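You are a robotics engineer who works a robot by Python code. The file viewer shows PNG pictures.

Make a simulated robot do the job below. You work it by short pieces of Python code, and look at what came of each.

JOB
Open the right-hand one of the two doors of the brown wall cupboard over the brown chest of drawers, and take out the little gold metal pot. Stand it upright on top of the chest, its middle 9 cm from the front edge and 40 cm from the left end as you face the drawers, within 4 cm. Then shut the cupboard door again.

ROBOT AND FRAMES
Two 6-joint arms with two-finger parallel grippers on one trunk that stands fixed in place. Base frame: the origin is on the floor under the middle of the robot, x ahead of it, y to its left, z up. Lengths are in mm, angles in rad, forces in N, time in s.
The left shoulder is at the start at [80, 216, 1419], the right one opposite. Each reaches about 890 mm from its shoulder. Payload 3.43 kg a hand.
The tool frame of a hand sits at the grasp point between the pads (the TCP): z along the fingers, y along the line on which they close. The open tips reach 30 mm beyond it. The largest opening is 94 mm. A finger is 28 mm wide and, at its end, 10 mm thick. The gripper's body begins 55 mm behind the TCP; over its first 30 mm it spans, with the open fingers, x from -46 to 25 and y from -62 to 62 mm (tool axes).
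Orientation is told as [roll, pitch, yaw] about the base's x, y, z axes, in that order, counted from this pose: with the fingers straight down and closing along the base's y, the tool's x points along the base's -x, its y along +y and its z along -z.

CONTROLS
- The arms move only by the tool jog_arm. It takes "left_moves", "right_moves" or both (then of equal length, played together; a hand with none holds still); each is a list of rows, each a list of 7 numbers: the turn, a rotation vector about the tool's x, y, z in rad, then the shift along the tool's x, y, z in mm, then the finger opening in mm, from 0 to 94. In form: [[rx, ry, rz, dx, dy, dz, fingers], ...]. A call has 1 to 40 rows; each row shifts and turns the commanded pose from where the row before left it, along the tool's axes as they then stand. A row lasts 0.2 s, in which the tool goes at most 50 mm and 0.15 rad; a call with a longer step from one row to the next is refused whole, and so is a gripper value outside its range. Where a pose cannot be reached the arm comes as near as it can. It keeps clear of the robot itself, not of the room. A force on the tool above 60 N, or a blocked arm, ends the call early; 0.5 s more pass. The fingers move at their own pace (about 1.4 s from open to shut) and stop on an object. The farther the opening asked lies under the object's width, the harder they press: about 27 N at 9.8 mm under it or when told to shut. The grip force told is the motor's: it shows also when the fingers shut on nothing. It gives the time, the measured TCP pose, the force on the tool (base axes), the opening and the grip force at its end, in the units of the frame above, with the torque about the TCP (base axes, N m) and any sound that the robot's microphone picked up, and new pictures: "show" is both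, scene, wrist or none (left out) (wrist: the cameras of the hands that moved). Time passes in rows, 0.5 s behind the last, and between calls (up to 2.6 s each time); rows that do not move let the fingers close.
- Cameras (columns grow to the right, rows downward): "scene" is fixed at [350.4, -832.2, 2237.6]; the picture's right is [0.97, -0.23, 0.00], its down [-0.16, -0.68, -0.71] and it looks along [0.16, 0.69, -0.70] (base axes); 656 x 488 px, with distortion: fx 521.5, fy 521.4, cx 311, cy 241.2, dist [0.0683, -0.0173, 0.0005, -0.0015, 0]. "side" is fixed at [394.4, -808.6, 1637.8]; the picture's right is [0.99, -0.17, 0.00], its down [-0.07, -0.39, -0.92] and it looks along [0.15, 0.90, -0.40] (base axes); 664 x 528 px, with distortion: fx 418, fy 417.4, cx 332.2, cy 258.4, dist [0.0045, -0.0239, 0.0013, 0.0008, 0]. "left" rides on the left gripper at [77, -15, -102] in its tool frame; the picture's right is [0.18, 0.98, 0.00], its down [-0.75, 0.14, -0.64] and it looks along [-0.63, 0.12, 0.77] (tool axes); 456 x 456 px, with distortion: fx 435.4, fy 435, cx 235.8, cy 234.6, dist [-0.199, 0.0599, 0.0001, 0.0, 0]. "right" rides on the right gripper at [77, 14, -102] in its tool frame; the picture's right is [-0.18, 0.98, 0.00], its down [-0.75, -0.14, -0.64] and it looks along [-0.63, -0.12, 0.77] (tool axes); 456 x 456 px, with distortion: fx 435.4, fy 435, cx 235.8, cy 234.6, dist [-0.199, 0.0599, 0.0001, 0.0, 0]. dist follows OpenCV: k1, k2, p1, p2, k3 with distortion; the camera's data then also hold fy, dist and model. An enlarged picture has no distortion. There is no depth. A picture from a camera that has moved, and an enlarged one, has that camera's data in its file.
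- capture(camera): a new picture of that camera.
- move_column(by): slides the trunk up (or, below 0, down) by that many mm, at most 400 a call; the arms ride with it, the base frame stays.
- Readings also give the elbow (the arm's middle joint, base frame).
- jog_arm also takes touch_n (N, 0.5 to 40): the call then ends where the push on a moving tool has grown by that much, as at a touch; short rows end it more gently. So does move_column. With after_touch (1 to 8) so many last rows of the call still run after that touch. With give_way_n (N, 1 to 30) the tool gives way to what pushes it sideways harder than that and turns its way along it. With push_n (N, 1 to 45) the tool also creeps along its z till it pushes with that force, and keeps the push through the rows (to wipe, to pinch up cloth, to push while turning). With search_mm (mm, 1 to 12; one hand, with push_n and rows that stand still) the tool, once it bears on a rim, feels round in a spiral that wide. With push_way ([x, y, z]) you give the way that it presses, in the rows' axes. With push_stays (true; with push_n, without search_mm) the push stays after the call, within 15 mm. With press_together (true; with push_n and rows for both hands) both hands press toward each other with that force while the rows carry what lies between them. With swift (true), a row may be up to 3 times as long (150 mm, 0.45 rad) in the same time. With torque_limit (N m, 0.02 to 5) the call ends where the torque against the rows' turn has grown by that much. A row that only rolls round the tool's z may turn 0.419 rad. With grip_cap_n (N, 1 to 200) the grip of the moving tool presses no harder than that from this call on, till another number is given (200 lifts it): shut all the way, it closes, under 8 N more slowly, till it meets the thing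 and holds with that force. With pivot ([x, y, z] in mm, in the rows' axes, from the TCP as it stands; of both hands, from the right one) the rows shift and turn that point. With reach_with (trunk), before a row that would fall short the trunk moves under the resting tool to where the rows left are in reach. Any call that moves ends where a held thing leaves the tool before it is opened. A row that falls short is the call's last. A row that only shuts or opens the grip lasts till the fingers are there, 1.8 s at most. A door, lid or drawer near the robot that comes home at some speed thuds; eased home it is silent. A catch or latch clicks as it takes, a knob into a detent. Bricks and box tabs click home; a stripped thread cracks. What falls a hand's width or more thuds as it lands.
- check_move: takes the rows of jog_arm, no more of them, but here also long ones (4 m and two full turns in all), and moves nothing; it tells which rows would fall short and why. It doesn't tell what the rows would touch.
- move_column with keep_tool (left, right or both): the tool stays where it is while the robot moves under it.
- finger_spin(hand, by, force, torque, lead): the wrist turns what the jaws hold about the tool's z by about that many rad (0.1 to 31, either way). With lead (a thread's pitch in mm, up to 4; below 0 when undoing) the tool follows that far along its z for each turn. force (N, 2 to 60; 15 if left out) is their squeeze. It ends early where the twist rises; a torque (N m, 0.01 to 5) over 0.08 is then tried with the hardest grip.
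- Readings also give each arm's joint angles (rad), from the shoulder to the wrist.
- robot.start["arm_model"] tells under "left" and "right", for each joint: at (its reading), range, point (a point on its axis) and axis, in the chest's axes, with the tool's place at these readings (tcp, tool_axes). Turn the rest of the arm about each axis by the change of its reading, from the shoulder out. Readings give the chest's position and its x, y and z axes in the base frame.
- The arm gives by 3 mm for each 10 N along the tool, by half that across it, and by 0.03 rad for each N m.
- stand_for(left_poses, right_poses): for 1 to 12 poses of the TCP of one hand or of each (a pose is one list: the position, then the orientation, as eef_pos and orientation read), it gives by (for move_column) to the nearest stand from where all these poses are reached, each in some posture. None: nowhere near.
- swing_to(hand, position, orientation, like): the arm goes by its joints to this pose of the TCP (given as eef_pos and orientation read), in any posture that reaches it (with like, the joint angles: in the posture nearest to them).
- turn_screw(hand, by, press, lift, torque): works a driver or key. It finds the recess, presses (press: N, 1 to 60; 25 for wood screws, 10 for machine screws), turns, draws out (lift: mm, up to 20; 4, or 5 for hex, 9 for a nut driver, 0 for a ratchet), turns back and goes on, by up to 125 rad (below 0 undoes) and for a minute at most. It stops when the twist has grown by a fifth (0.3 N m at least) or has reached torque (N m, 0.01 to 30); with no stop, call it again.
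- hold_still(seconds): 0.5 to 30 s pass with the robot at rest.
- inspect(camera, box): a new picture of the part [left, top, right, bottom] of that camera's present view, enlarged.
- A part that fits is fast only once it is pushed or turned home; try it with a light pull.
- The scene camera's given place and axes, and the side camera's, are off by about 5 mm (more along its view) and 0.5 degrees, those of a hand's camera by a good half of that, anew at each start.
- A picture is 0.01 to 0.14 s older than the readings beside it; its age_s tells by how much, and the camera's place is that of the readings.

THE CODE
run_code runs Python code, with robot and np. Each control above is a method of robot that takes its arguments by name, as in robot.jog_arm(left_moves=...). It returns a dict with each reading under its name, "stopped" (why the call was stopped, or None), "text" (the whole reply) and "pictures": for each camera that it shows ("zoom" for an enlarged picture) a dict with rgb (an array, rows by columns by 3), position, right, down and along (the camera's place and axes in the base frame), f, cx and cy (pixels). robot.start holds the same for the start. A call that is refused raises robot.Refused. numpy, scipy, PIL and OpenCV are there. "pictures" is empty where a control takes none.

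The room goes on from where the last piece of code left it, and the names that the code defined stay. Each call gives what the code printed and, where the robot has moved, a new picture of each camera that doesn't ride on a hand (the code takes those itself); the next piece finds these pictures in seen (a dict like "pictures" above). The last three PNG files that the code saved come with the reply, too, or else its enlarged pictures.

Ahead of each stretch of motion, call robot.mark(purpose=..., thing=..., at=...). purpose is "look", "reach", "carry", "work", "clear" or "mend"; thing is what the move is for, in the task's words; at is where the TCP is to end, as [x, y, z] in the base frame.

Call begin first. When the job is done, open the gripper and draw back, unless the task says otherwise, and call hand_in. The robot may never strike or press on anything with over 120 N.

Request:
begin()

```text
The code runs in /workdir/runs/start0.
clock: 0.0
left_eef_pos: [280.2, 199.2, 920.1]
left_orientation: [1.671, -1.5, -1.733]
left_wrist_force: [-0.3, 0.9, 0.0]
left_moment: [-0.04, 0.03, 0.02]
left_finger_gap: 94.0
left_grasp_force: 0.0
left_joint angles: [-0.391, -0.787, 0.0, 1.717, 0.513, 0.712, -0.471]
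left_elbow: [-132.0, 304.8, 1138.8]
right_eef_pos: [278.4, -171.0, 924.1]
right_orientation: [-1.869, -1.484, 2.095]
right_wrist_force: [0.2, 0.5, -0.8]
right_moment: [0.0, 0.04, -0.01]
right_finger_gap: 94.0
right_grasp_force: 0.0
right_joint angles: [-0.614, -0.789, 0.0, 1.726, 0.592, 0.747, -0.552]
right_elbow: [-108.3, -350.8, 1134.8]
trunk travel left (down, up): [-750.0, 90.0]
chest position: [-7.6, -5.8, 1419.9]
chest axes: [[1.0, 0.0027, 0.0042], [-0.0027, 1.0, 0.0048], [-0.0042, -0.0048, 1.0]]
at 0 s; pictures: scene, side
```

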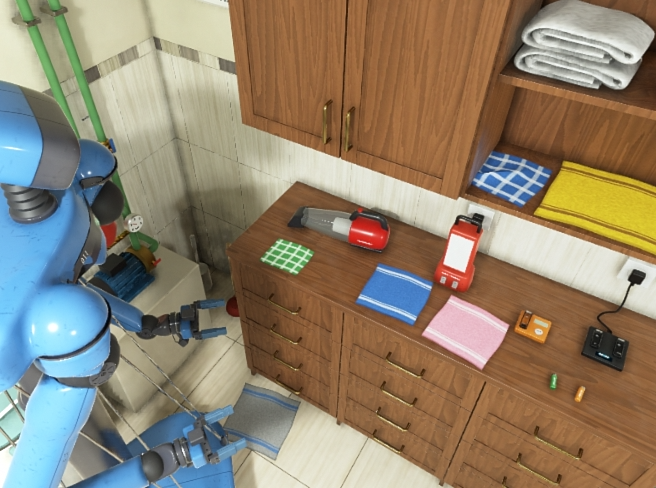

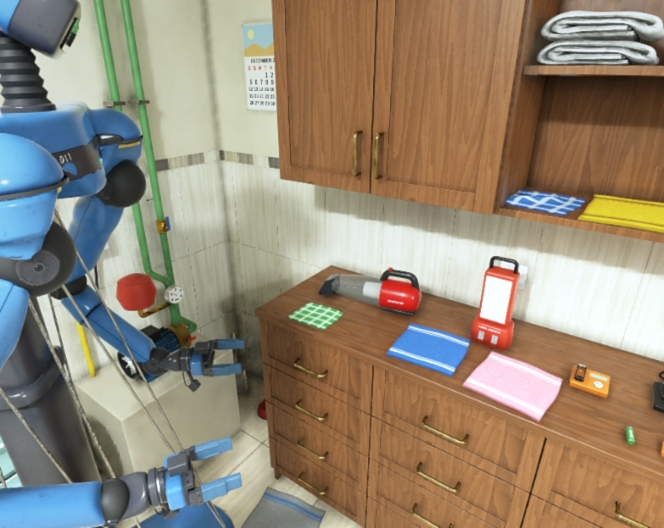

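```python
print(robot.start.keys())
for k,v in robot.start.items():
    if k not in('pictures',): print(k,v)
for k,p in robot.start['pictures'].items():
    print(k,{a:b for a,b in p.items() if a!='rgb'},p['rgb'].shape)
from PIL import Image
for k,p in robot.start['pictures'].items():
    Image.fromarray(p['rgb']).resize((p['rgb'].shape[1]*2,p['rgb'].shape[0]*2),Image.LANCZOS).save(k+'_0.png')
```

```text
dict_keys(['stopped', 'text', 'clock', 'left_eef_pos', 'left_orientation', 'left_wrist_force', 'left_moment', 'left_finger_gap', 'left_grasp_force', 'left_joint angles', 'left_elbow', 'right_eef_pos', 'right_orientation', 'right_wrist_force', 'right_moment', 'right_finger_gap', 'right_grasp_force', 'right_joint angles', 'right_elbow', 'trunk travel left (down, up)', 'chest position', 'chest axes', 'pictures', 'arm_model'])
stopped None
text clock: 0.0
left_eef_pos: [280.2, 199.2, 920.1]
left_orientation: [1.671, -1.5, -1.733]
left_wrist_force: [-0.3, 0.9, 0.0]
left_moment: [-0.04, 0.03, 0.02]
left_finger_gap: 94.0
left_grasp_force: 0.0
left_joint angles: [-0.391, -0.787, 0.0, 1.717, 0.513, 0.712, -0.471]
left_elbow: [-132.0, 304.8, 1138.8]
right_eef_pos: [278.4, -171.0, 924.1]
right_orientation: [-1.869, -1.484, 2.095]
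right_wrist_force: [0.2, 0.5, -0.8]
right_moment: [0.0, 0.04, -0.01]
right_finger_gap: 94.0
right_grasp_force: 0.0
right_joint angles: [-0.614, -0.789, 0.0, 1.726, 0.592, 0.747, -0.552]
right_elbow: [-108.3, -350.8, 1134.8]
trunk travel left (down, up): [-750.0, 90.0]
chest position: [-7.6, -5.8, 1419.9]
chest axes: [[1.0, 0.0027, 0.0042], [-0.0027, 1.0, 0.0048], [-0.0042, -0.0048, 1.0]]
clock 0.0
left_eef_pos [280.2, 199.2, 920.1]
left_orientation [1.671, -1.5, -1.733]
left_wrist_force [-0.3, 0.9, 0.0]
left_moment [-0.04, 0.03, 0.02]
left_finger_gap 94.0
left_grasp_force 0.0
left_joint angles [-0.391, -0.787, 0.0, 1.717, 0.513, 0.712, -0.471]
left_elbow [-132.0, 304.8, 1138.8]
right_eef_pos [278.4, -171.0, 924.1]
right_orientation [-1.869, -1.484, 2.095]
right_wrist_force [0.2, 0.5, -0.8]
right_moment [0.0, 0.04, -0.01]
right_finger_gap 94.0
right_grasp_force 0.0
right_joint angles [-0.614, -0.789, 0.0, 1.726, 0.592, 0.747, -0.552]
right_elbow [-108.3, -350.8, 1134.8]
trunk travel left (down, up) [-750.0, 90.0]
chest position [-7.6, -5.8, 1419.9]
chest axes [[1.0, 0.0027, 0.0042], [-0.0027, 1.0, 0.0048], [-0.0042, -0.0048, 1.0]]
arm_model {'left': {'at': [-0.39148, -0.78767, 0.0, 1.71688, 0.51365, 0.71262, -0.47054], 'range': [[-1.8675, 1.8675], [-1.15192, 2.16421], [0.0, 0.0], [0.03491, 2.56563], [-2.86234, 2.86234], [-2.00713, 2.00713], [-3.00197, 3.00197]], 'point': [[86.3, 223.1, 99.9], [85.9, 222.6, -1.9], [14.4, 251.6, -78.5], [-128.6, 309.3, -283.4], [-74.2, 286.2, -374.0], [85.1, 219.6, -503.6], [155.0, 215.1, -503.6]], 'axis': [[0.0042, 0.0048, 1.0], [-0.3815, -0.9244, 0.0061], [0.0, 0.0, 0.0], [-0.3815, -0.9244, 0.0061], [-0.7379, 0.3085, 0.6002], [-0.0588, -0.9154, 0.3982], [-0.9979, 0.0644, 0.0007]], 'slides': [False, False, False, False, False, False, False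], 'tcp': [289.7, 206.4, -503.7], 'tool_axes': [[0.0032, 0.0608, -0.9981], [0.0643, 0.9961, 0.0609], [0.9979, -0.0644, -0.0007]]}, 'right': {'at': [-0.61523, -0.78837, 0.0, 1.72543, 0.59219, 0.747, -0.55205], 'range': [[-1.8675, 1.8675], [-1.15192, 2.16421], [0.0, 0.0], [0.03491, 2.56563], [-2.86234, 2.86234], [-2.00713, 2.00713], [-3.00197, 3.00197]], 'point': [[86.4, -208.2, 102.0], [85.9, -208.7, 0.1], [22.6, -253.6, -76.0], [-103.9, -343.3, -280.2], [-55.3, -309.1, -370.5], [86.3, -209.3, -499.5], [154.5, -193.6, -498.5]], 'axis': [[-0.0042, -0.0048, -1.0], [0.5771, -0.8166, 0.0015], [0.0, 0.0, 0.0], [0.5771, -0.8166, 0.0015], [0.6556, 0.4622, -0.5972], [0.2071, -0.8705, -0.4465], [0.9744, 0.2243, 0.0146]], 'slides': [False, False, False, False, False, False, False], 'tcp': [286.0, -163.4, -496.5], 'tool_axes': [[0.0342, -0.0835, -0.9959], [-0.2222, 0.9709, -0.089], [0.9744, 0.2243, 0.0146]]}}
scene {'position': array([ 350.4, -832.2, 2237.6]), 'right': array([ 0.973, -0.231,  0.   ]), 'down': array([-0.1625, -0.6845, -0.7107]), 'along': array([ 0.1641,  0.6914, -0.7035]), 'f': 521.5, 'cx': 311.0, 'cy': 241.2, 'fy': 521.4, 'dist': array([ 0.0683, -0.0173,  0.0005, -0.0015,  0.    ]), 'model': 'radial', 'age_s': 0.087} (488, 656, 3)
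right {'position': array([ 178.6, -185.9,  842.2]), 'right': array([-0.2272,  0.9683,  0.103 ]), 'down': array([-0.6258, -0.2262,  0.7465]), 'along': array([0.7462, 0.1052, 0.6574]), 'f': 435.4, 'cx': 235.8, 'cy': 234.6, 'fy': 435.0, 'dist': array([-1.99e-01,  5.99e-02,  1.00e-04,  0.00e+00,  0.00e+00]), 'model': 'radial', 'age_s': 0.035} (456, 456, 3)
left {'position': array([178.7, 196.6, 840.7]), 'right': array([ 0.0639,  0.9916, -0.1131]), 'down': array([-0.6417,  0.1276,  0.7562]), 'along': array([0.7643, 0.0243, 0.6445]), 'f': 435.4, 'cx': 235.8, 'cy': 234.6, 'fy': 435.0, 'dist': array([-1.99e-01,  5.99e-02,  1.00e-04,  0.00e+00,  0.00e+00]), 'model': 'radial', 'age_s': 0.044} (456, 456, 3)
side {'position': array([ 394.4, -808.6, 1637.8]), 'right': array([ 0.9859, -0.1675,  0.    ]), 'down': array([-0.0669, -0.3936, -0.9168]), 'along': array([ 0.1536,  0.9039, -0.3992]), 'f': 418.0, 'cx': 332.2, 'cy': 258.4, 'fy': 417.4, 'dist': array([ 0.0045, -0.0239,  0.0013,  0.0008,  0.    ]), 'model': 'radial', 'age_s': 0.042} (528, 664, 3)
at 0 s; pictures: right_0.png, left_0.png, side_0.png
```

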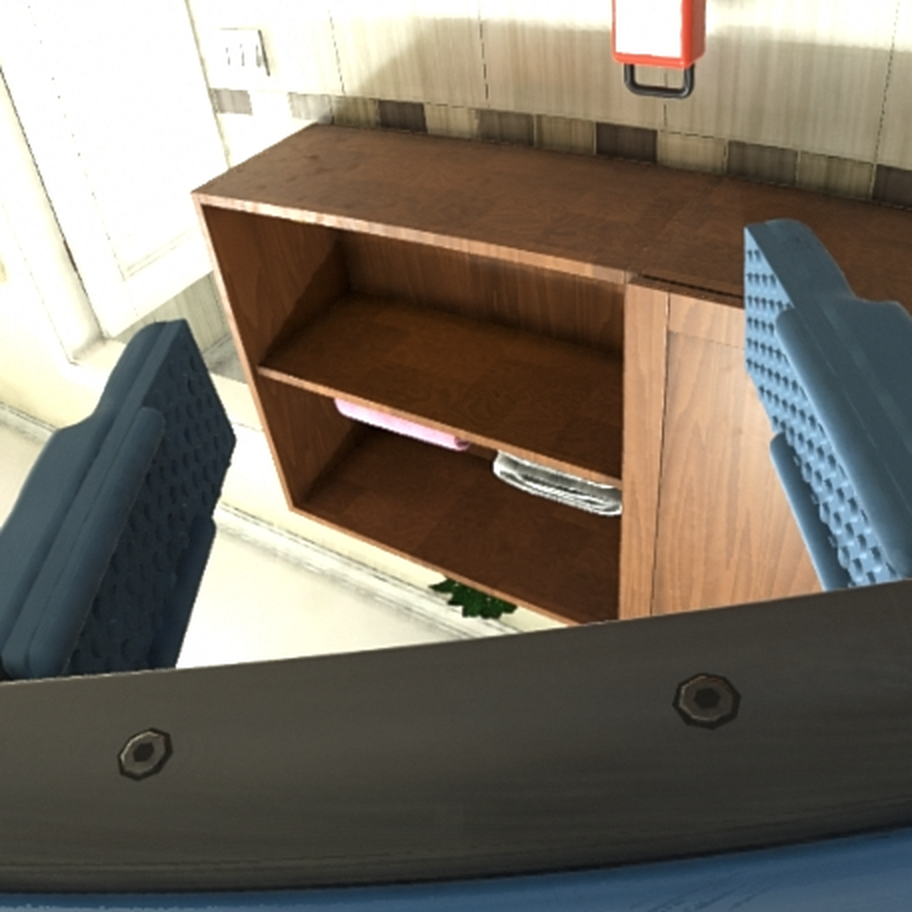

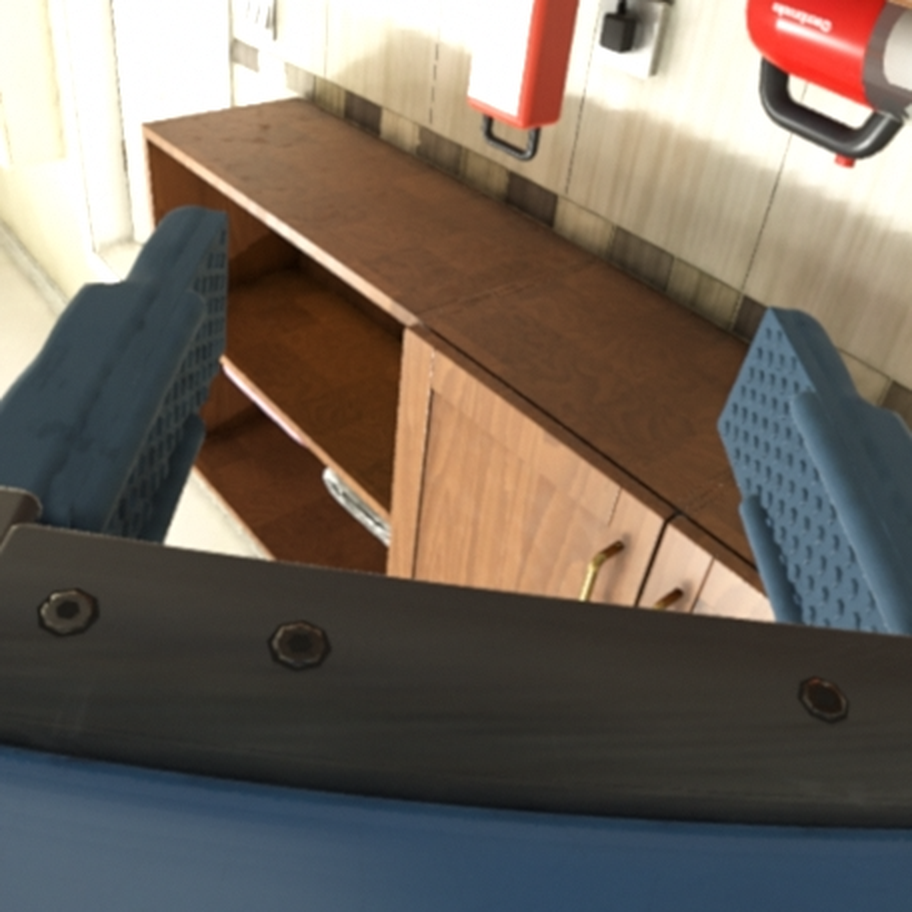

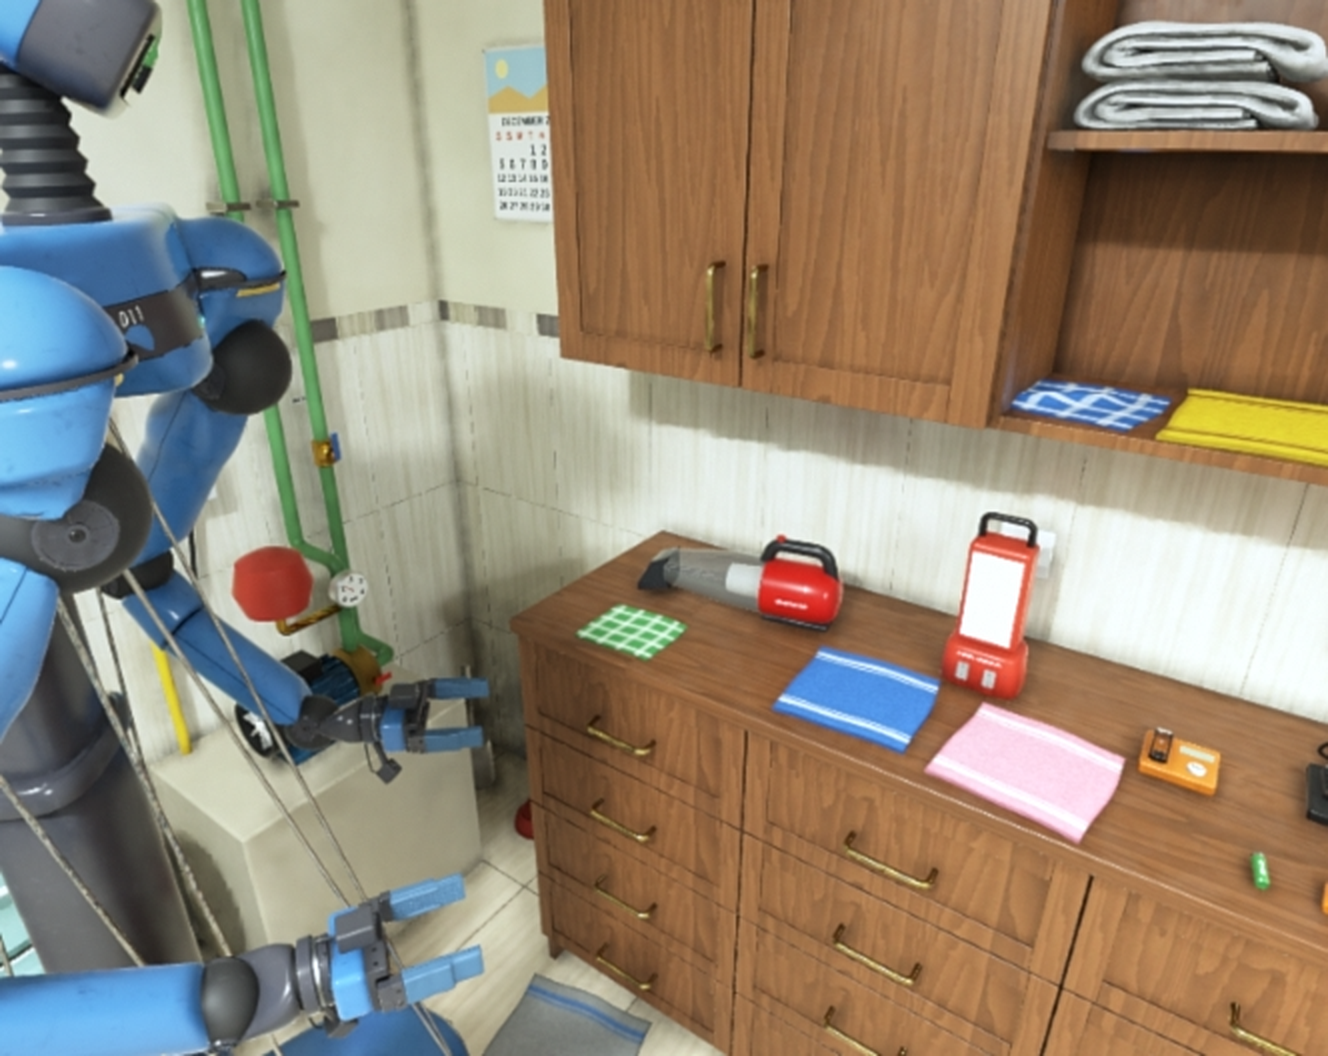

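```python
import cv2
from scipy.spatial.transform import Rotation as Rot
from scipy.optimize import least_squares
np.set_printoptions(precision=3,suppress=True,linewidth=160)
def Rcam(p): 
    M=np.array([p['right'],p['down'],p['along']],float)
    U,S,Vt=np.linalg.svd(M); return U@Vt
def Kd(p):
    K=np.array([[p['f'],0,p['cx']],[0,p.get('fy',p['f']),p['cy']],[0,0,1.]])
    d=np.array(p.get('dist',np.zeros(5)),float) if p.get('dist') is not None else np.zeros(5)
    return K,d
def ray(p,uv):
    K,d=Kd(p)
    n=cv2.undistortPointsIter(np.array([[uv]],float),K,d,None,None,(3,100,1e-9))[0,0]
    v=Rcam(p).T@np.array([n[0],n[1],1.]); return np.array(p['position'],float),v/np.linalg.norm(v)
def proj(p,X):
    K,d=Kd(p); X=np.atleast_2d(np.array(X,float)); Xc=(X-np.array(p['position']))@Rcam(p).T
    return cv2.projectPoints(Xc,np.zeros(3),np.zeros(3),K,d)[0][:,0]
def tri(*obs):
    A=np.zeros((3,3));b=np.zeros(3);rs=[ray(p,uv) for p,uv in obs]
    for o,v in rs:
        M=np.eye(3)-np.outer(v,v);A+=M;b+=M@o
    X=np.linalg.solve(A,b)
    return X,[round(float(np.linalg.norm(np.cross(X-o,v))),1) for o,v in rs]
def onz(p,uv,z):
    o,v=ray(p,uv); return o+v*(z-o[2])/v[2]
def save(p,name,s=1):
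    im=Image.fromarray(p['rgb']); 
    if s!=1: im=im.resize((int(im.width*s),int(im.height*s)),Image.LANCZOS)
    im.save(name)
def zoom(cam,box,name=None):
    r=robot.inspect(camera=cam,box=box); p=r['pictures']['zoom']
    if name: save(p,name)
    return p
P0=robot.start['pictures']
z1=zoom('scene',[290,80,390,180],'z1.png'); z2=zoom('side',[325,115,415,205],'z2.png')
print({a:b for a,b in z1.items() if a!='rgb'},z1['rgb'].shape)
print({a:b for a,b in z2.items() if a!='rgb'},z2['rgb'].shape)
```

```text
{'position': array([ 350.4, -832.2, 2237.6]), 'right': array([ 0.973, -0.231,  0.   ]), 'down': array([-0.163, -0.684, -0.711]), 'along': array([ 0.164,  0.691, -0.704]), 'f': 2571.3, 'cx': 185.1, 'cy': 790.2, 'age_s': 0.087} (489, 656, 3)
{'position': array([ 394.4, -808.6, 1637.8]), 'right': array([ 0.986, -0.168,  0.   ]), 'down': array([-0.067, -0.394, -0.917]), 'along': array([ 0.154,  0.904, -0.399]), 'f': 2423.7, 'cx': 112.7, 'cy': 833.4, 'age_s': 0.042} (524, 664, 3)
at 0 s; pictures: z1.png, z2.png
```

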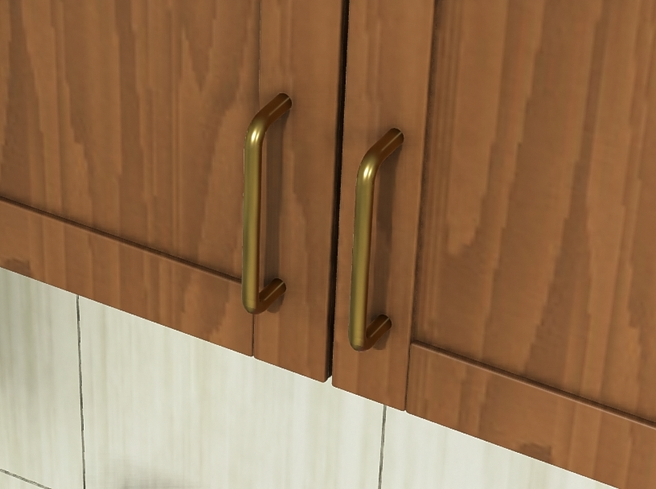

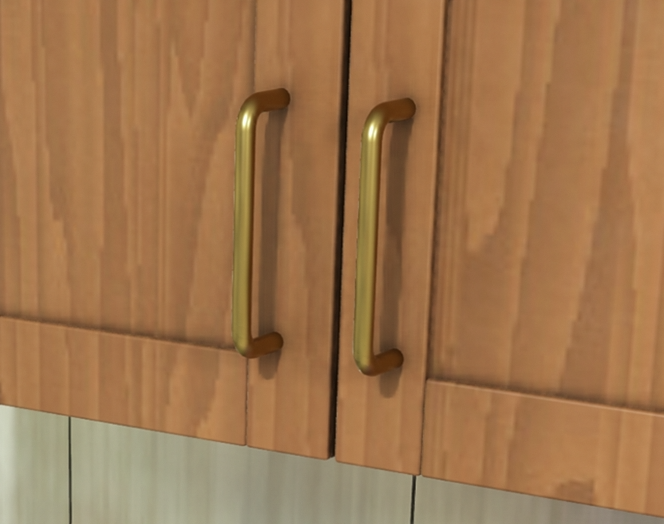

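View /workdir/runs/start0/scene_0.png

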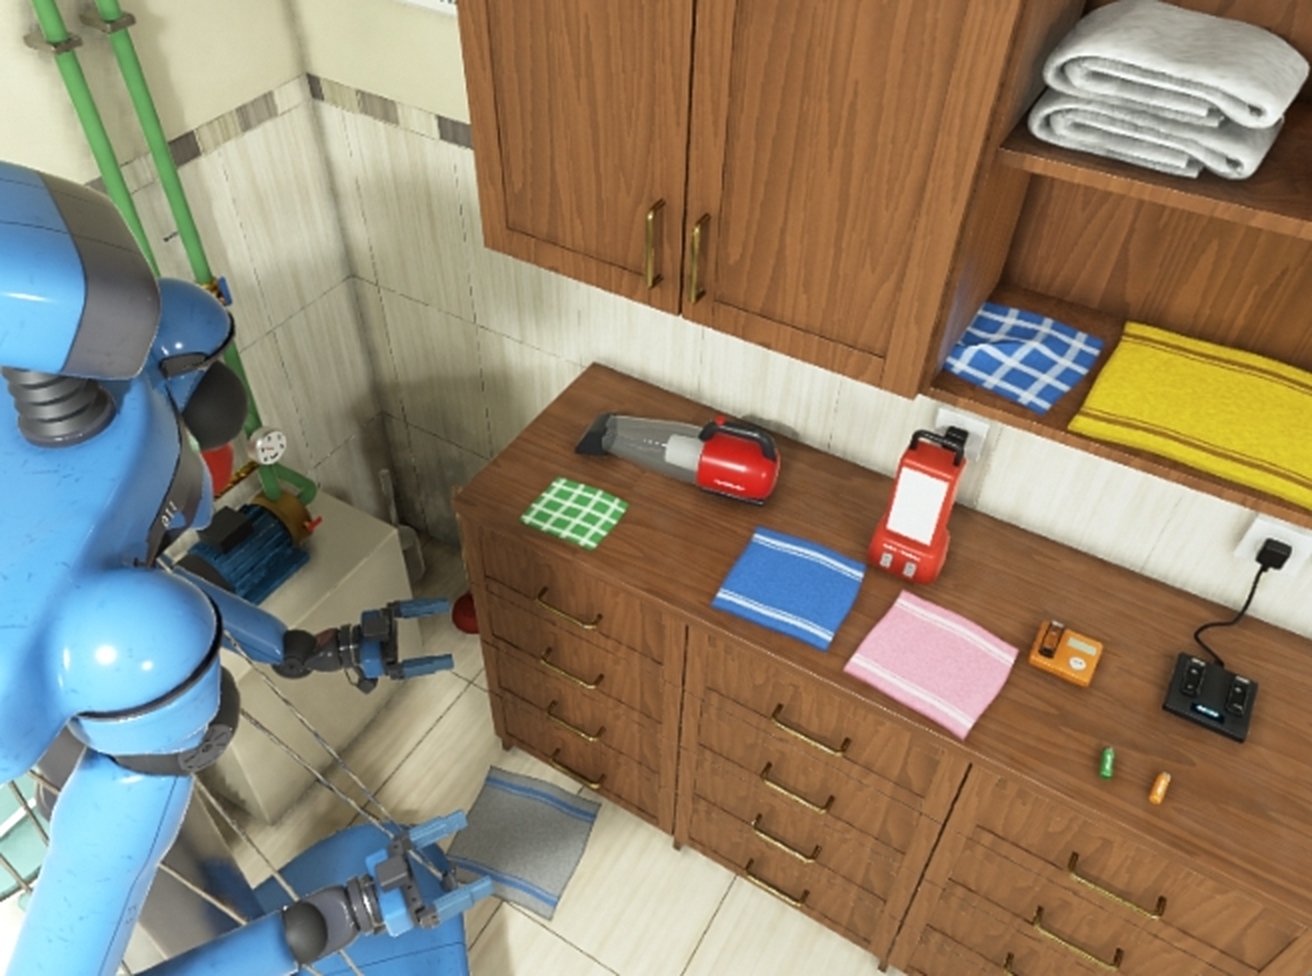

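```python
S,D=P0['scene'],P0['side']
print('R top foot',tri((z1,(396,137)),(z2,(407,108))))
print('R bot foot',tri((z1,(384,324)),(z2,(396,358))))
print('R top bend',tri((z1,(367,168)),(z2,(373,122))))
print('R bot bend',tri((z1,(358,342)),(z2,(364,365))))
print('L top foot',tri((z1,(284,102)),(z2,(281,97))))
print('L bot foot',tri((z1,(279,288)),(z2,(275,342))))
print('R door bl',tri((z1,(332,385)),(z2,(335,460))))
print('L door br',tri((z1,(325,381)),(z2,(328,459))))
print('R stile',tri((z1,(406,411)),(z2,(420,475))))
print('L stile',tri((z1,(253,357)),(z2,(245,445))))
h=lambda u,v:((u+.5)/2-.5,(v+.5)/2-.5)
for n,a,b in [('L door bl',(486,245),(562,357)),('R door br',(914,398),(986,428)),('chest FL',(453,502),(511,622)),('chest BL',(595,363),(664,531)),('pink F',(965,739),(1078,840)),('blue F',(828,650),(905,750)),('blue L',(711,602),(773,709)),('green F',(593,549),(647,659)),('green R',(628,503),(686,624))]:
    print(n,tri((S,h(*a)),(D,h(*b))))
z3=zoom('scene',[420,150,520,230],'z3.png'); z4=zoom('side',[455,175,545,245],'z4.png')
```

```text
R top foot (array([ 750.147,  378.316, 1490.249]), [7.8, 7.8])
R bot foot (array([ 749.819,  376.558, 1367.57 ]), [7.6, 7.6])
R top bend (array([ 727.085,  356.128, 1486.877]), [7.8, 7.8])
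R bot bend (array([ 729.313,  361.755, 1368.067]), [7.9, 7.9])
L top foot (array([ 698.765,  427.846, 1490.857]), [8.0, 8.0])
L bot foot (array([ 699.039,  427.621, 1366.943]), [8.0, 8.0])
R door bl (array([ 727.511,  403.357, 1308.597]), [8.1, 8.1])
L door br (array([ 725.103,  409.615, 1307.603]), [7.9, 7.9])
R stile (array([ 763.954,  368.577, 1308.019]), [8.3, 8.3])
L stile (array([ 687.744,  442.617, 1308.532]), [8.2, 8.2])
L door bl (array([ 469.261,  668.205, 1309.308]), [8.5, 8.5])
R door br (array([ 988.734,  151.6  , 1309.342]), [6.2, 6.2])
chest FL (array([347.792, 556.532, 846.672]), [9.4, 9.4])
chest BL (array([691.957, 900.278, 849.491]), [9.2, 9.2])
pink F (array([1040.759, -116.747,  853.753]), [8.0, 8.0])
blue F (array([898.523,  76.394, 859.592]), [7.8, 7.8])
blue L (array([749.341, 226.875, 840.127]), [7.4, 7.4])
green F (array([574.06 , 374.555, 857.564]), [9.2, 9.2])
green R (array([658.961, 465.278, 863.562]), [9.6, 9.6])
at 0 s; pictures: z3.png, z4.png
```

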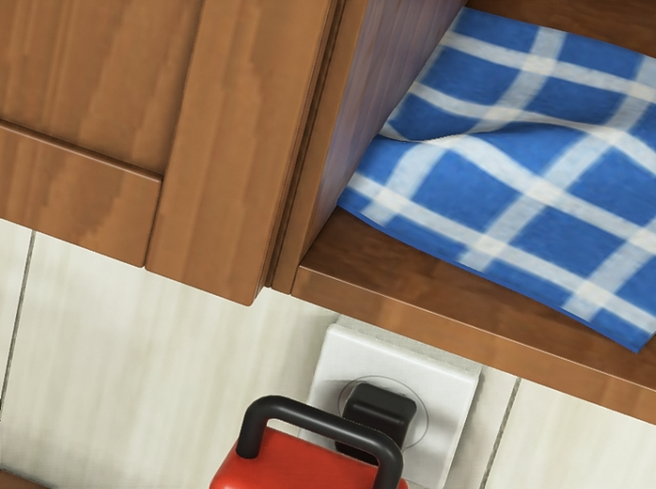

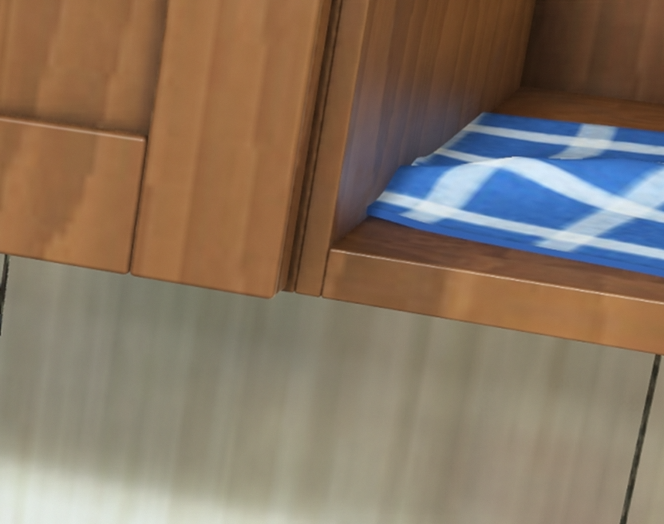

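```python
zl1=zoom('left',[270,230,370,320],'zl1.png'); zl2=zoom('left',[170,125,260,215],'zl2.png'); zr1=zoom('right',[280,100,370,190],'zr1.png')
```

```text
at 0 s; pictures: zl1.png, zl2.png, zr1.png
```

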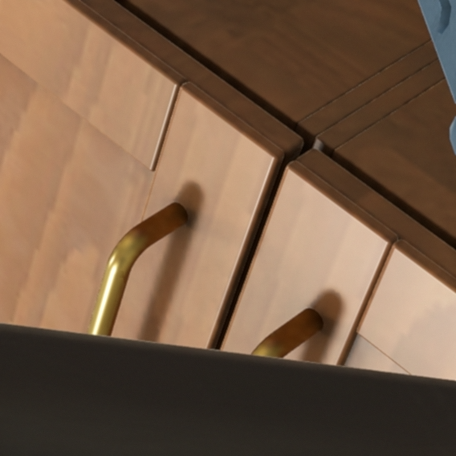

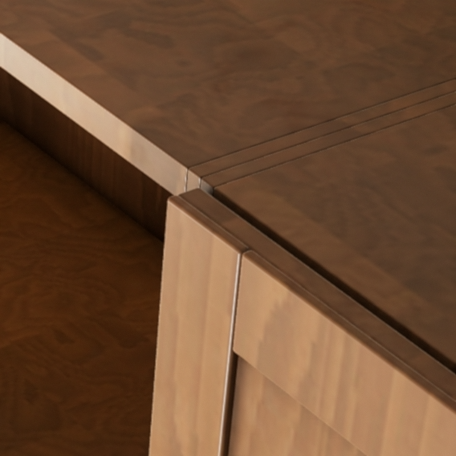

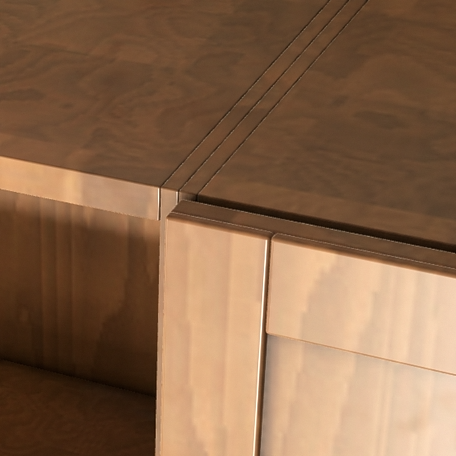

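```python
zs_l=zoom('scene',[160,285,245,350],'a.png'); zs_r=zoom('scene',[175,395,260,470],'b.png'); zs_c=zoom('scene',[215,170,335,280],'c.png')
```

```text
at 0 s; pictures: a.png, b.png, c.png
```

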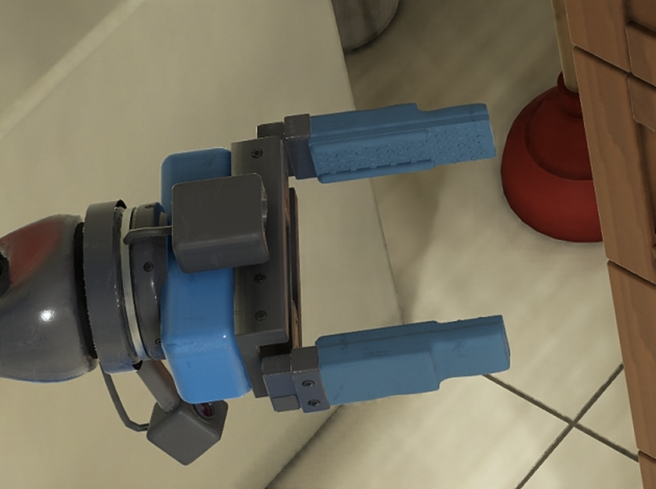

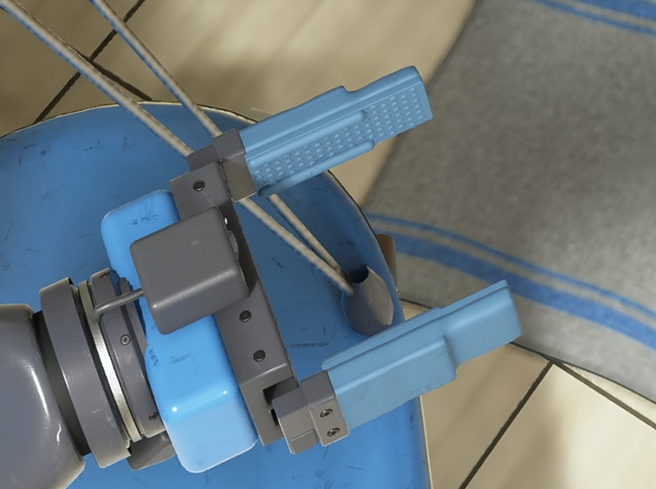

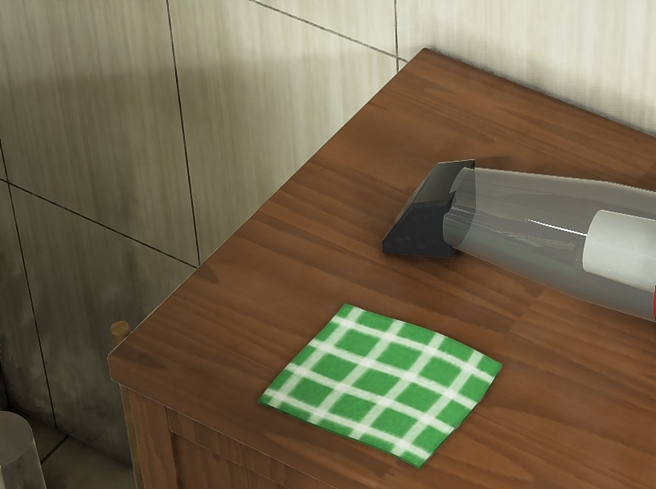

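```python
zd_l=zoom('side',[175,325,260,395],'a2.png'); zd_r=zoom('side',[160,425,260,520],'b2.png'); zd_c=zoom('side',[245,255,355,340],'c2.png')
```

```text
at 0 s; pictures: a2.png, b2.png, c2.png
```

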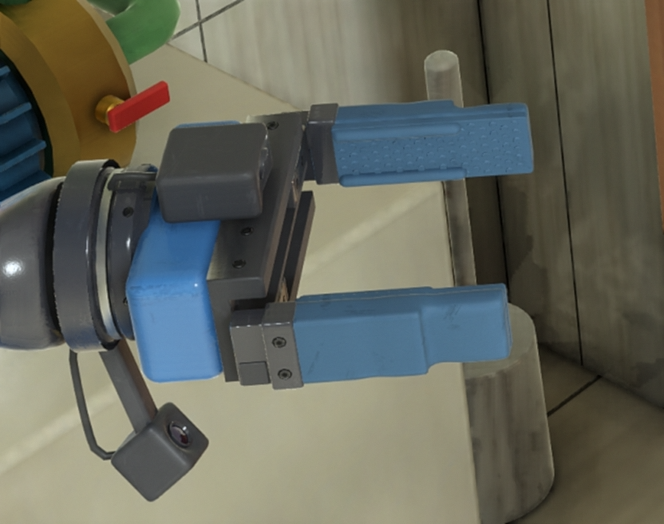

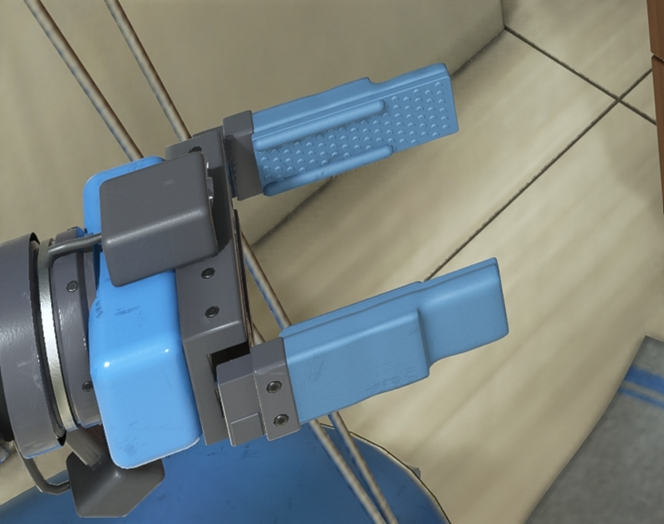

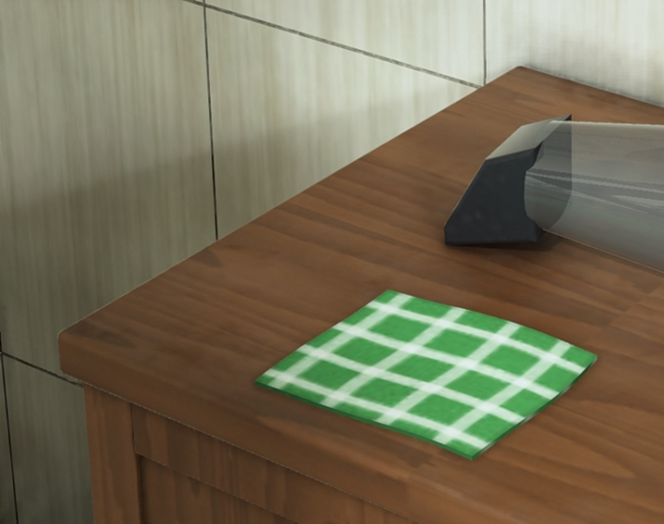

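```python
R0=np.diag([-1.,1,-1])
def o2R(o): return Rot.from_euler('xyz',o).as_matrix()@R0
def R2o(R): return Rot.from_matrix(R@R0.T).as_euler('xyz')
st=robot.start
def pose(r,h): return np.array(r[h+'_eef_pos'],float),o2R(r[h+'_orientation'])
pl,Rl=pose(st,'left'); pr,Rr=pose(st,'right'); print(Rl.T,Rr.T)
# obs: (camname, picture, uv)
pts={
 'Rtf':[('scene',z1,(396,137)),('side',z2,(407,108))],
 'Rbf':[('scene',z1,(384,324)),('side',z2,(396,358)),('left',zl1,(179,213))],
 'Ltf':[('scene',z1,(284,102)),('side',z2,(281,97))],
 'Lbf':[('scene',z1,(279,288)),('side',z2,(275,342)),('left',zl1,(313,319))],
 'Rbl':[('scene',z1,(332,385)),('side',z2,(335,460)),('left',zl1,(281,156))],
 'Lbr':[('scene',z1,(325,381)),('side',z2,(328,459)),('left',zl1,(289,163))],
 'Rst':[('scene',z1,(406,411)),('side',z2,(420,475)),('left',zl1,(181,84))],
 'Lst':[('scene',z1,(253,357)),('side',z2,(245,445)),('left',zl1,(394,243))],
 'Rbr':[('scene',z3,(250,306)),('side',z4,(272,298)),('left',zl2,(168,198)),('right',zr1,(167,215))],
 'Rst2':[('scene',z3,(144,268)),('side',z4,(129,274)),('left',zl2,(242,253)),('right',zr1,(270,237))],
 'shelfb':[('scene',z3,(291,294)),('side',z4,(322,296)),('left',zl2,(188,167)),('right',zr1,(160,187))],
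 'cFL':[('scene',zs_c,(108,356)),('side',zd_c,(59,334))],
 'cBL':[('scene',zs_c,(425,47)),('side',zd_c,(520,66))],
 'g1':[('scene',zs_c,(345,304)),('side',zd_c,(388,289))],
 'g2':[('scene',zs_c,(259,401)),('side',zd_c,(255,381))],
 'g3':[('scene',zs_c,(419,467)),('side',zd_c,(472,458))],
 'g4':[('scene',zs_c,(502,365)),('side',zd_c,(597,355))],
 'pink':[('scene',S,h(965,739)),('side',D,h(1078,840))],
 'batt':[('scene',S,h(1108,762)),('side',D,h(1260,871))],
}
# known pts: finger tip inner face corners
known=[
 (pl+Rl@[14,47,30],'scene',zs_l,(495,157)),(pl+Rl@[-14,47,30],'scene',zs_l,(490,117)),
 (pl+Rl@[-14,-47,30],'scene',zs_l,(501,315)),
 (pr+Rr@[14,47,30],'scene',zs_r,(432,118)),(pr+Rr@[-14,47,30],'scene',zs_r,(420,78)),(pr+Rr@[-14,-47,30],'scene',zs_r,(505,280)),
 (pl+Rl@[14,47,30],'side',zd_l,(533,173)),(pl+Rl@[-14,47,30],'side',zd_l,(529,115)),(pl+Rl@[-14,-47,30],'side',zd_l,(504,283)),
 (pr+Rr@[14,47,30],'side',zd_r,(458,131)),(pr+Rr@[-14,47,30],'side',zd_r,(449,76)),(pr+Rr@[-14,-47,30],'side',zd_r,(496,257)),
]
for X,c,p,uv in known: print(c,proj(p,X)[0],uv)
cams=['scene','side','left','right']
def corr(p,x):
    q=dict(p); dR=Rot.from_rotvec(x[:3]).as_matrix(); M=Rcam(p)
    q['right'],q['down'],q['along']=(dR@M.T).T; q['position']=np.array(p['position'])+x[3:]; return q
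def ex(c,p):
    q=dict(p)
    for k in('right','down','along'): q[k]=P0[c][k]
    return q
names=list(pts)
X0=np.array([tri(*[(p,uv) for c,p,uv in pts[n]])[0] for n in names])
def res(x):
    C=x[:24].reshape(4,6); X=x[24:].reshape(-1,3); r=[]
    for i,c in enumerate(cams):
        s=1 if i<2 else .6
        r+=list(C[i,:3]/(0.006*s))+list(C[i,3:]/(4*s))
    for n,Xi in zip(names,X):
        for c,p,uv in pts[n]:
            r+=list((proj(corr(ex(c,p),C[cams.index(c)]),Xi)[0]-uv)/(1.5 if p['f']>1000 else .6))
    for Xi,c,p,uv in known:
        r+=list((proj(corr(ex(c,p),C[cams.index(c)]),Xi)[0]-uv)/4)
    # level constraints
    zb=[X[names.index(n),2] for n in['Rbl','Lbr','Rst','Lst','Rbr','Rst2']]
    r+=list((zb-np.mean(zb))/.7); r.append((X[names.index('cFL'),2]-X[names.index('cBL'),2])/.7)
    return np.array(r)
sol=least_squares(res,np.r_[np.zeros(24),X0.ravel()],x_scale='jac')
C=sol.x[:24].reshape(4,6); XX=dict(zip(names,sol.x[24:].reshape(-1,3)))
print(C,sol.cost,np.abs(sol.fun).max())
for n in names: print(n,XX[n])
```

```text
[[ 0.011  0.07  -0.997]
 [ 0.062  0.996  0.07 ]
 [ 0.998 -0.062  0.007]] [[ 0.043 -0.075 -0.996]
 [-0.222  0.971 -0.083]
 [ 0.974  0.225  0.025]]
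scene [470.829 171.141] (495, 157)
scene [462.631 133.592] (490, 117)
scene [476.131 323.425] (501, 315)
scene [414.489 126.815] (432, 118)
scene [403.483  89.71 ] (420, 78)
scene [484.538 282.029] (505, 280)
side [538.237 157.675] (533, 173)
side [531.337 101.026] (529, 115)
side [510.757 263.81 ] (504, 283)
side [466.83  118.071] (458, 131)
side [457.234  61.682] (449, 76)
side [502.962 237.622] (496, 257)
[[-0.002  0.002  0.007 -1.244  4.31  -5.052]
 [ 0.002 -0.001  0.     2.6   -0.397  5.299]
 [ 0.004  0.001  0.001 -1.517 -0.965  0.187]
 [-0.002  0.     0.002 -0.351  1.09  -0.4  ]] 13.11797210636942 1.3681822182616372
Rtf [ 737.297  353.726 1500.414]
Rbf [ 737.536  354.181 1379.693]
Ltf [ 686.986  402.303 1500.926]
Lbf [ 687.508  403.271 1379.294]
Rbl [ 715.393  379.145 1322.453]
Lbr [ 712.275  382.113 1322.684]
Rst [ 750.508  343.379 1322.644]
Lst [ 676.184  416.605 1322.638]
Rbr [ 967.761  127.999 1322.804]
Rst2 [ 932.511  162.594 1322.887]
shelfb [ 990.147  133.554 1320.651]
cFL [341.281 528.769 874.399]
cBL [677.144 866.918 874.38 ]
g1 [540.059 536.628 882.264]
g2 [452.734 444.026 881.729]
g3 [563.912 349.293 878.721]
g4 [650.971 438.385 882.573]
pink [1016.434 -135.457  887.739]
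batt [1202.336 -210.081  880.282]
at 0 s; pictures: none, as the robot has not moved
```

```python
ua=XX['Rbr']-XX['Lst']; ua[2]=0; ua/=np.linalg.norm(ua); ud=np.array([-ua[1],ua[0],0]); uz=np.array([0,0,1.])
F=np.array([ua,ud,uz]); toF=lambda X:np.array(X)@F.T; toB=lambda x:np.array(x,float)@F
print(ua,ud)
for n in names: print(n,toF(XX[n]))
def cc(c,p): return corr(ex(c,p),C[cams.index(c)])
# vertical bar: intersect rays in plan
A=[];b=[]
for c,p,uv in [('scene',z1,(364,200)),('scene',z1,(357,320)),('side',z2,(371,160)),('side',z2,(363,330)),('left',zl1,(105,315)),('left',zl1,(114,282))]:
    o,v=ray(cc(c,p),uv); n=np.array([-v[1],v[0]]);n/=np.linalg.norm(n);A.append(n);b.append(n@o[:2])
bar=np.linalg.lstsq(np.array(A),np.array(b),rcond=None)[0]; print('bar',bar,toF([*bar,1440]),np.array(A)@bar-b)
AM=st['arm_model']
chest=[np.array(st['chest position']),np.array(st['chest axes'])]
def fk(hand,q,allp=False,ch=None):
    ch=ch or chest
    m=AM[hand]; R=np.eye(3); t=np.zeros(3); P=[]
    for i in range(7):
        p=np.array(m['point'][i]); a=np.array(m['axis'][i]); P.append(R@p+t)
        if i==2: continue
        Ri=Rot.from_rotvec(a/np.linalg.norm(a)*(q[i]-m['at'][i])).as_matrix()
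        t=t+R@(p-Ri@p); R=R@Ri
    Cx=ch[1].T
    pos=ch[0]+Cx@(R@np.array(m['tcp'])+t); Rt=Cx@R@np.array(m['tool_axes']).T
    U,_,Vt=np.linalg.svd(Rt); Rt=U@Vt
    if allp: return pos,Rt,np.array([ch[0]+Cx@p for p in P])
    return pos,Rt
idx=[0,1,3,4,5,6]
def ik(hand,pos,R,q0,ch=None):
    rg=np.array(AM[hand]['range'])[idx]
    def f(x):
        q=np.zeros(7);q[idx]=x;p,Rt=fk(hand,q,ch=ch)
        return np.r_[(p-pos),200*Rot.from_matrix(Rt@R.T).as_rotvec()]
    s=least_squares(f,np.clip(np.array(q0)[idx],rg[:,0]+1e-4,rg[:,1]-1e-4),bounds=(rg[:,0],rg[:,1]))
    q=np.zeros(7);q[idx]=s.x;return q,float(np.linalg.norm(s.fun))
for hd in('left','right'):
    p,R,P=fk(hd,st[hd+'_joint angles'],True); print(p,st[hd+'_eef_pos'],R2o(R),P[3],toF(P[1]))
```

```text
[ 0.711 -0.703  0.   ] [0.703 0.711 0.   ]
Rtf [ 275.174  770.07  1500.414]
Rbf [ 275.024  770.562 1379.693]
Ltf [ 205.245  769.203 1500.926]
Lbf [ 204.934  770.258 1379.294]
Rbl [ 241.725  772.727 1322.453]
Lbr [ 237.421  772.643 1322.684]
Rst [ 291.842  772.01  1322.644]
Lst [ 187.506  771.768 1322.638]
Rbr [ 597.763  771.768 1322.804]
Rst2 [ 548.373  771.558 1322.887]
shelfb [ 609.765  791.463 1320.651]
cFL [-129.421  615.889  874.399]
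cBL [-128.596 1092.489  874.38 ]
g1 [  6.326 761.31  882.264]
g2 [  9.406 634.065 881.729]
g3 [155.064 644.948 878.721]
g4 [154.265 769.511 882.573]
pink [817.69  618.765 887.739]
batt [1002.311  696.505  880.282]
bar [713.864 330.752] [ 274.681  737.258 1440.   ] [ 0.001 -0.235  0.321 -0.092 -0.123  0.132]
[283.992 203.632 918.507] [280.2, 199.2, 920.1] [ 1.624 -1.504 -1.685] [-135.712  304.339 1137.29 ] [ -97.455  208.92  1419.429]
[ 280.825 -166.38   923.949] [278.4, -171.0, 924.1] [-1.799 -1.483  2.026] [-109.705 -347.906 1137.761] [ 206.782  -96.807 1419.359]
at 0 s; pictures: none, as the robot has not moved
```

```python
def Rhand(az,pitch=0,camup=False):
    # az: degrees to the left of the cupboard's depth axis; pitch: degrees downward
    a=np.radians(az);p=np.radians(pitch)
    z=toB([-np.sin(a)*np.cos(p),np.cos(a)*np.cos(p),-np.sin(p)])
    y=toB([-np.cos(a),-np.sin(a),0])
    if camup:y=-y
    return np.array([np.cross(y,z),y,z]).T
hinge=np.array([597.,780.]); barF=np.array([274.7,737.5])
def rot2(t): t=np.radians(t);return np.array([[np.cos(t),-np.sin(t)],[np.sin(t),np.cos(t)]])
def doorpose(th,phi,z=1440,off=14,camup=False):
    b=hinge+rot2(th)@(barF-hinge); R=Rhand(th-phi,0,camup)
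    return toB([*b,z])-off*R[:,2],R
for phi in(15,25,35):
  for q0 in([-.8,0,0,1.,0,-.5,0],):
    print('phi',phi);q=q0
    for th in(0,15,30,45,60,70,75,80,85):
        p,R=doorpose(th,phi);q,e=ik('right',p,R,q);P=fk('right',q,True)[2]
        print(th,q,round(e,1),toF(p),toF(P[3]),toF(P[5]))
```

```text
phi 15
0 [-0.77   1.106  0.     1.069 -0.413 -0.646  0.337] 0.0 [ 271.077  723.977 1440.   ] [ 212.867  243.711 1290.044] [ 217.95   526.049 1439.998]
15 [-0.621  0.898  0.     1.536  0.218 -0.876 -0.141] 0.0 [ 296.682  641.531 1440.   ] [ 257.662  205.486 1222.519] [ 296.601  436.597 1440.003]
30 [-0.404  0.827  0.     1.704  0.744 -1.095 -0.399] 0.0 [ 342.753  568.521 1440.   ] [ 316.074  173.599 1201.059] [ 395.721  370.55  1440.004]
45 [-0.175  0.865  0.     1.613  1.221 -1.309 -0.617] 0.0 [ 406.152  509.923 1440.   ] [ 379.275  148.573 1212.586] [ 508.555  332.41  1440.003]
60 [-0.003  1.026  0.     1.247  1.57  -1.57  -0.869] 0.0 [ 482.556  469.731 1440.   ] [ 439.239  136.209 1263.197] [ 627.417  324.774 1440.001]
70 [ 0.068  1.26   0.     0.732  1.673 -1.794 -1.138] 0.0 [ 538.172  454.571 1440.   ] [ 475.796  136.981 1343.912] [ 706.006  336.976 1439.997]
75 [ 0.095  1.499  0.     0.218  1.621 -1.891 -1.417] 10.1 [ 566.759  450.682 1440.   ] [ 488.041  134.481 1430.108] [ 734.926  337.424 1439.553]
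80 [ 0.123  1.497  0.     0.218  1.626 -1.91  -1.416] 37.8 [ 595.576  449.3   1440.   ] [ 494.426  126.518 1429.493] [ 746.915  322.471 1438.398]
85 [ 0.147  1.495  0.     0.218  1.631 -1.92  -1.416] 66.9 [ 624.404  450.434 1440.   ] [ 499.749  119.515 1428.882] [ 756.91   309.318 1437.252]
phi 25
0 [-0.827  1.152  0.     0.967 -0.779 -0.709  0.643] 0.0 [ 268.783  724.812 1440.   ] [ 193.335  249.098 1305.874] [ 182.091  539.118 1439.993]
15 [-0.692  0.895  0.     1.544 -0.102 -0.871  0.066] 0.0 [ 294.251  641.743 1440.   ] [ 236.142  207.639 1221.458] [ 258.581  439.938 1440.002]
30 [-0.47   0.793  0.     1.786  0.469 -1.058 -0.244] 0.0 [ 340.35   568.097 1440.   ] [ 295.413  173.079 1191.271] [ 358.133  363.936 1440.003]
45 [-0.214  0.805  0.     1.756  1.007 -1.234 -0.482] 0.0 [ 403.94   508.892 1440.   ] [ 362.535  144.055 1194.755] [ 473.961  316.292 1440.003]
60 [-0.009  0.934  0.     1.455  1.438 -1.447 -0.745] 0.0 [ 480.686  468.162 1440.   ] [ 426.753  126.386 1233.572] [ 598.174  300.251 1440.002]
70 [ 0.077  1.109  0.     1.064  1.616 -1.637 -0.968] 0.0 [ 536.603  452.702 1440.   ] [ 466.207  124.327 1290.843] [ 681.466  307.746 1440.   ]
75 [ 0.107  1.259  0.     0.736  1.652 -1.75  -1.14 ] 0.0 [ 565.359  448.683 1440.   ] [ 484.617  126.199 1343.246] [ 722.306  316.908 1439.997]
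80 [ 0.132  1.498  0.     0.218  1.612 -1.835 -1.42 ] 11.8 [ 594.356  447.186 1440.   ] [ 496.36   123.977 1430.071] [ 750.546  317.698 1439.485]
85 [ 0.156  1.497  0.     0.218  1.616 -1.844 -1.42 ] 41.0 [ 623.372  448.222 1440.   ] [ 501.727  116.784 1429.436] [ 760.624  304.19  1438.292]
phi 35
0 [-0.876  1.241  0.     0.773 -1.098 -0.807  0.935] 0.0 [ 266.67   726.032 1440.   ] [ 175.613  256.687 1337.026] [ 149.048  558.215 1439.988]
15 [-0.76   0.911  0.     1.508 -0.418 -0.892  0.272] 0.0 [ 291.894  642.375 1440.   ] [ 215.203  212.048 1226.356] [ 221.72   449.831 1439.999]
30 [-0.547  0.775  0.     1.829  0.178 -1.04  -0.091] 0.0 [ 337.91   568.097 1440.   ] [ 273.544  175.067 1186.24 ] [ 319.968  363.95  1440.003]
45 [-0.269  0.758  0.     1.87   0.762 -1.183 -0.346] 0.0 [ 401.583  508.26  1440.   ] [ 343.668  142.907 1181.622] [ 437.093  306.426 1440.004]
60 [-0.029  0.858  0.     1.63   1.267 -1.346 -0.619] 0.0 [ 478.573  466.942 1440.   ] [ 412.049  119.757 1210.349] [ 565.116  281.179 1440.003]
70 [ 0.077  1.     0.     1.305  1.507 -1.5   -0.834] 0.0 [ 534.734  451.133 1440.   ] [ 453.985  114.133 1254.698] [ 652.223  283.223 1440.001]
75 [ 0.114  1.107  0.     1.068  1.587 -1.594 -0.967] 0.0 [ 563.633  446.958 1440.   ] [ 473.836  114.64  1290.169] [ 695.311  289.928 1440.   ]
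80 [ 0.141  1.269  0.     0.712  1.628 -1.702 -1.156] 0.0 [ 592.787  445.317 1440.   ] [ 492.667  117.119 1347.097] [ 737.652  300.364 1439.997]
85 [ 0.163  1.498  0.     0.218  1.602 -1.769 -1.422] 14.8 [ 621.973  446.223 1440.   ] [ 503.169  114.75  1430.009] [ 763.332  300.37  1439.364]
at 0 s; pictures: none, as the robot has not moved
```

```python
PHI=28
pg,Rg=doorpose(0,PHI); ppre=pg-85*Rg[:,2]
qpre,e=ik('right',ppre,Rg,[-.8,1,0,1.,-.7,-.7,.6]); print(qpre,e,ppre,R2o(Rg))
q0=np.array(st['right_joint angles'])
for s in np.linspace(0,1,11):
    p,R,P=fk('right',q0+(qpre-q0)*s,True); print(round(s,1),toF(p),toF(R[:,2]),toF(P[5]),toF(P[3]))
print(toF(pl),toF(fk('left',st['left_joint angles'],True)[2]))
print(robot.stand_for(right_poses=[[*doorpose(t,PHI)[0],*R2o(doorpose(t,PHI)[1])] for t in (0,30,60,70,75)]))
```

```text
solution.py:74: UserWarning: Gimbal lock detected. Setting third angle to zero since it is not possible to uniquely determine all angles.
[-0.919  0.965  0.     1.385 -0.794 -0.953  0.532] 4.313734688239008e-13 [ 619.523  301.482 1440.   ] [ 0.302 -1.571  0.   ]
0.0 [316.632  79.304 923.949] [0.533 0.846 0.02 ] [207.264 -93.958 919.889] [ 166.774 -324.439 1137.761]
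0.1 [295.677 176.041 926.335] [0.375 0.926 0.036] [218.751 -13.765 919.002] [ 181.266 -273.425 1101.759]
0.2 [273.256 266.413 939.159] [0.233 0.972 0.037] [225.359  67.303 931.496] [ 193.214 -216.35  1075.498]
0.3 [252.148 350.097 962.196] [0.123 0.992 0.023] [226.855 146.787 957.404] [ 201.952 -155.086 1059.783]
0.4 [234.469 426.835 996.002] [ 0.054  0.999 -0.002] [223.29  222.207 996.379] [ 207.024  -91.666 1055.095]
0.5 [ 221.531  495.887 1041.547] [ 0.031  0.999 -0.03 ] [ 214.999  291.149 1047.696] [ 208.213  -28.208 1061.579]
0.6 [ 213.86   555.701 1099.664] [ 0.055  0.997 -0.052] [ 202.591  351.352 1110.262] [ 205.546   33.163 1079.037]
0.7 [ 211.346  603.893 1170.448] [ 0.119  0.991 -0.06 ] [ 186.926  400.785 1182.644] [ 199.293   90.395 1106.931]
0.8 [ 213.444  637.537 1252.758] [ 0.216  0.975 -0.051] [ 169.08   437.73  1263.099] [ 189.951  141.581 1144.408]
0.9 [ 219.368  653.697 1343.965] [ 0.337  0.941 -0.028] [ 150.297  460.837 1349.622] [ 178.219  185.031 1190.317]
1.0 [ 228.222  650.088 1440.   ] [0.469 0.883 0.   ] [ 131.932  469.186 1439.996] [ 164.961  219.332 1243.251]
[ 59.011 338.689 920.1  ] [[ -97.484  208.909 1521.233]
 [ -97.455  208.92  1419.429]
 [-168.561  179.514 1342.617]
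 [-310.548  120.83  1137.29 ]
 [-255.674  143.46  1046.854]
 [ -95.768  209.563  917.74 ]
 [ -43.04   255.672  918.037]]
{'stopped': None, 'text': 'by: 0.0', 'by': 0.0, 'pictures': {}}
at 0 s; pictures: scene, side
```

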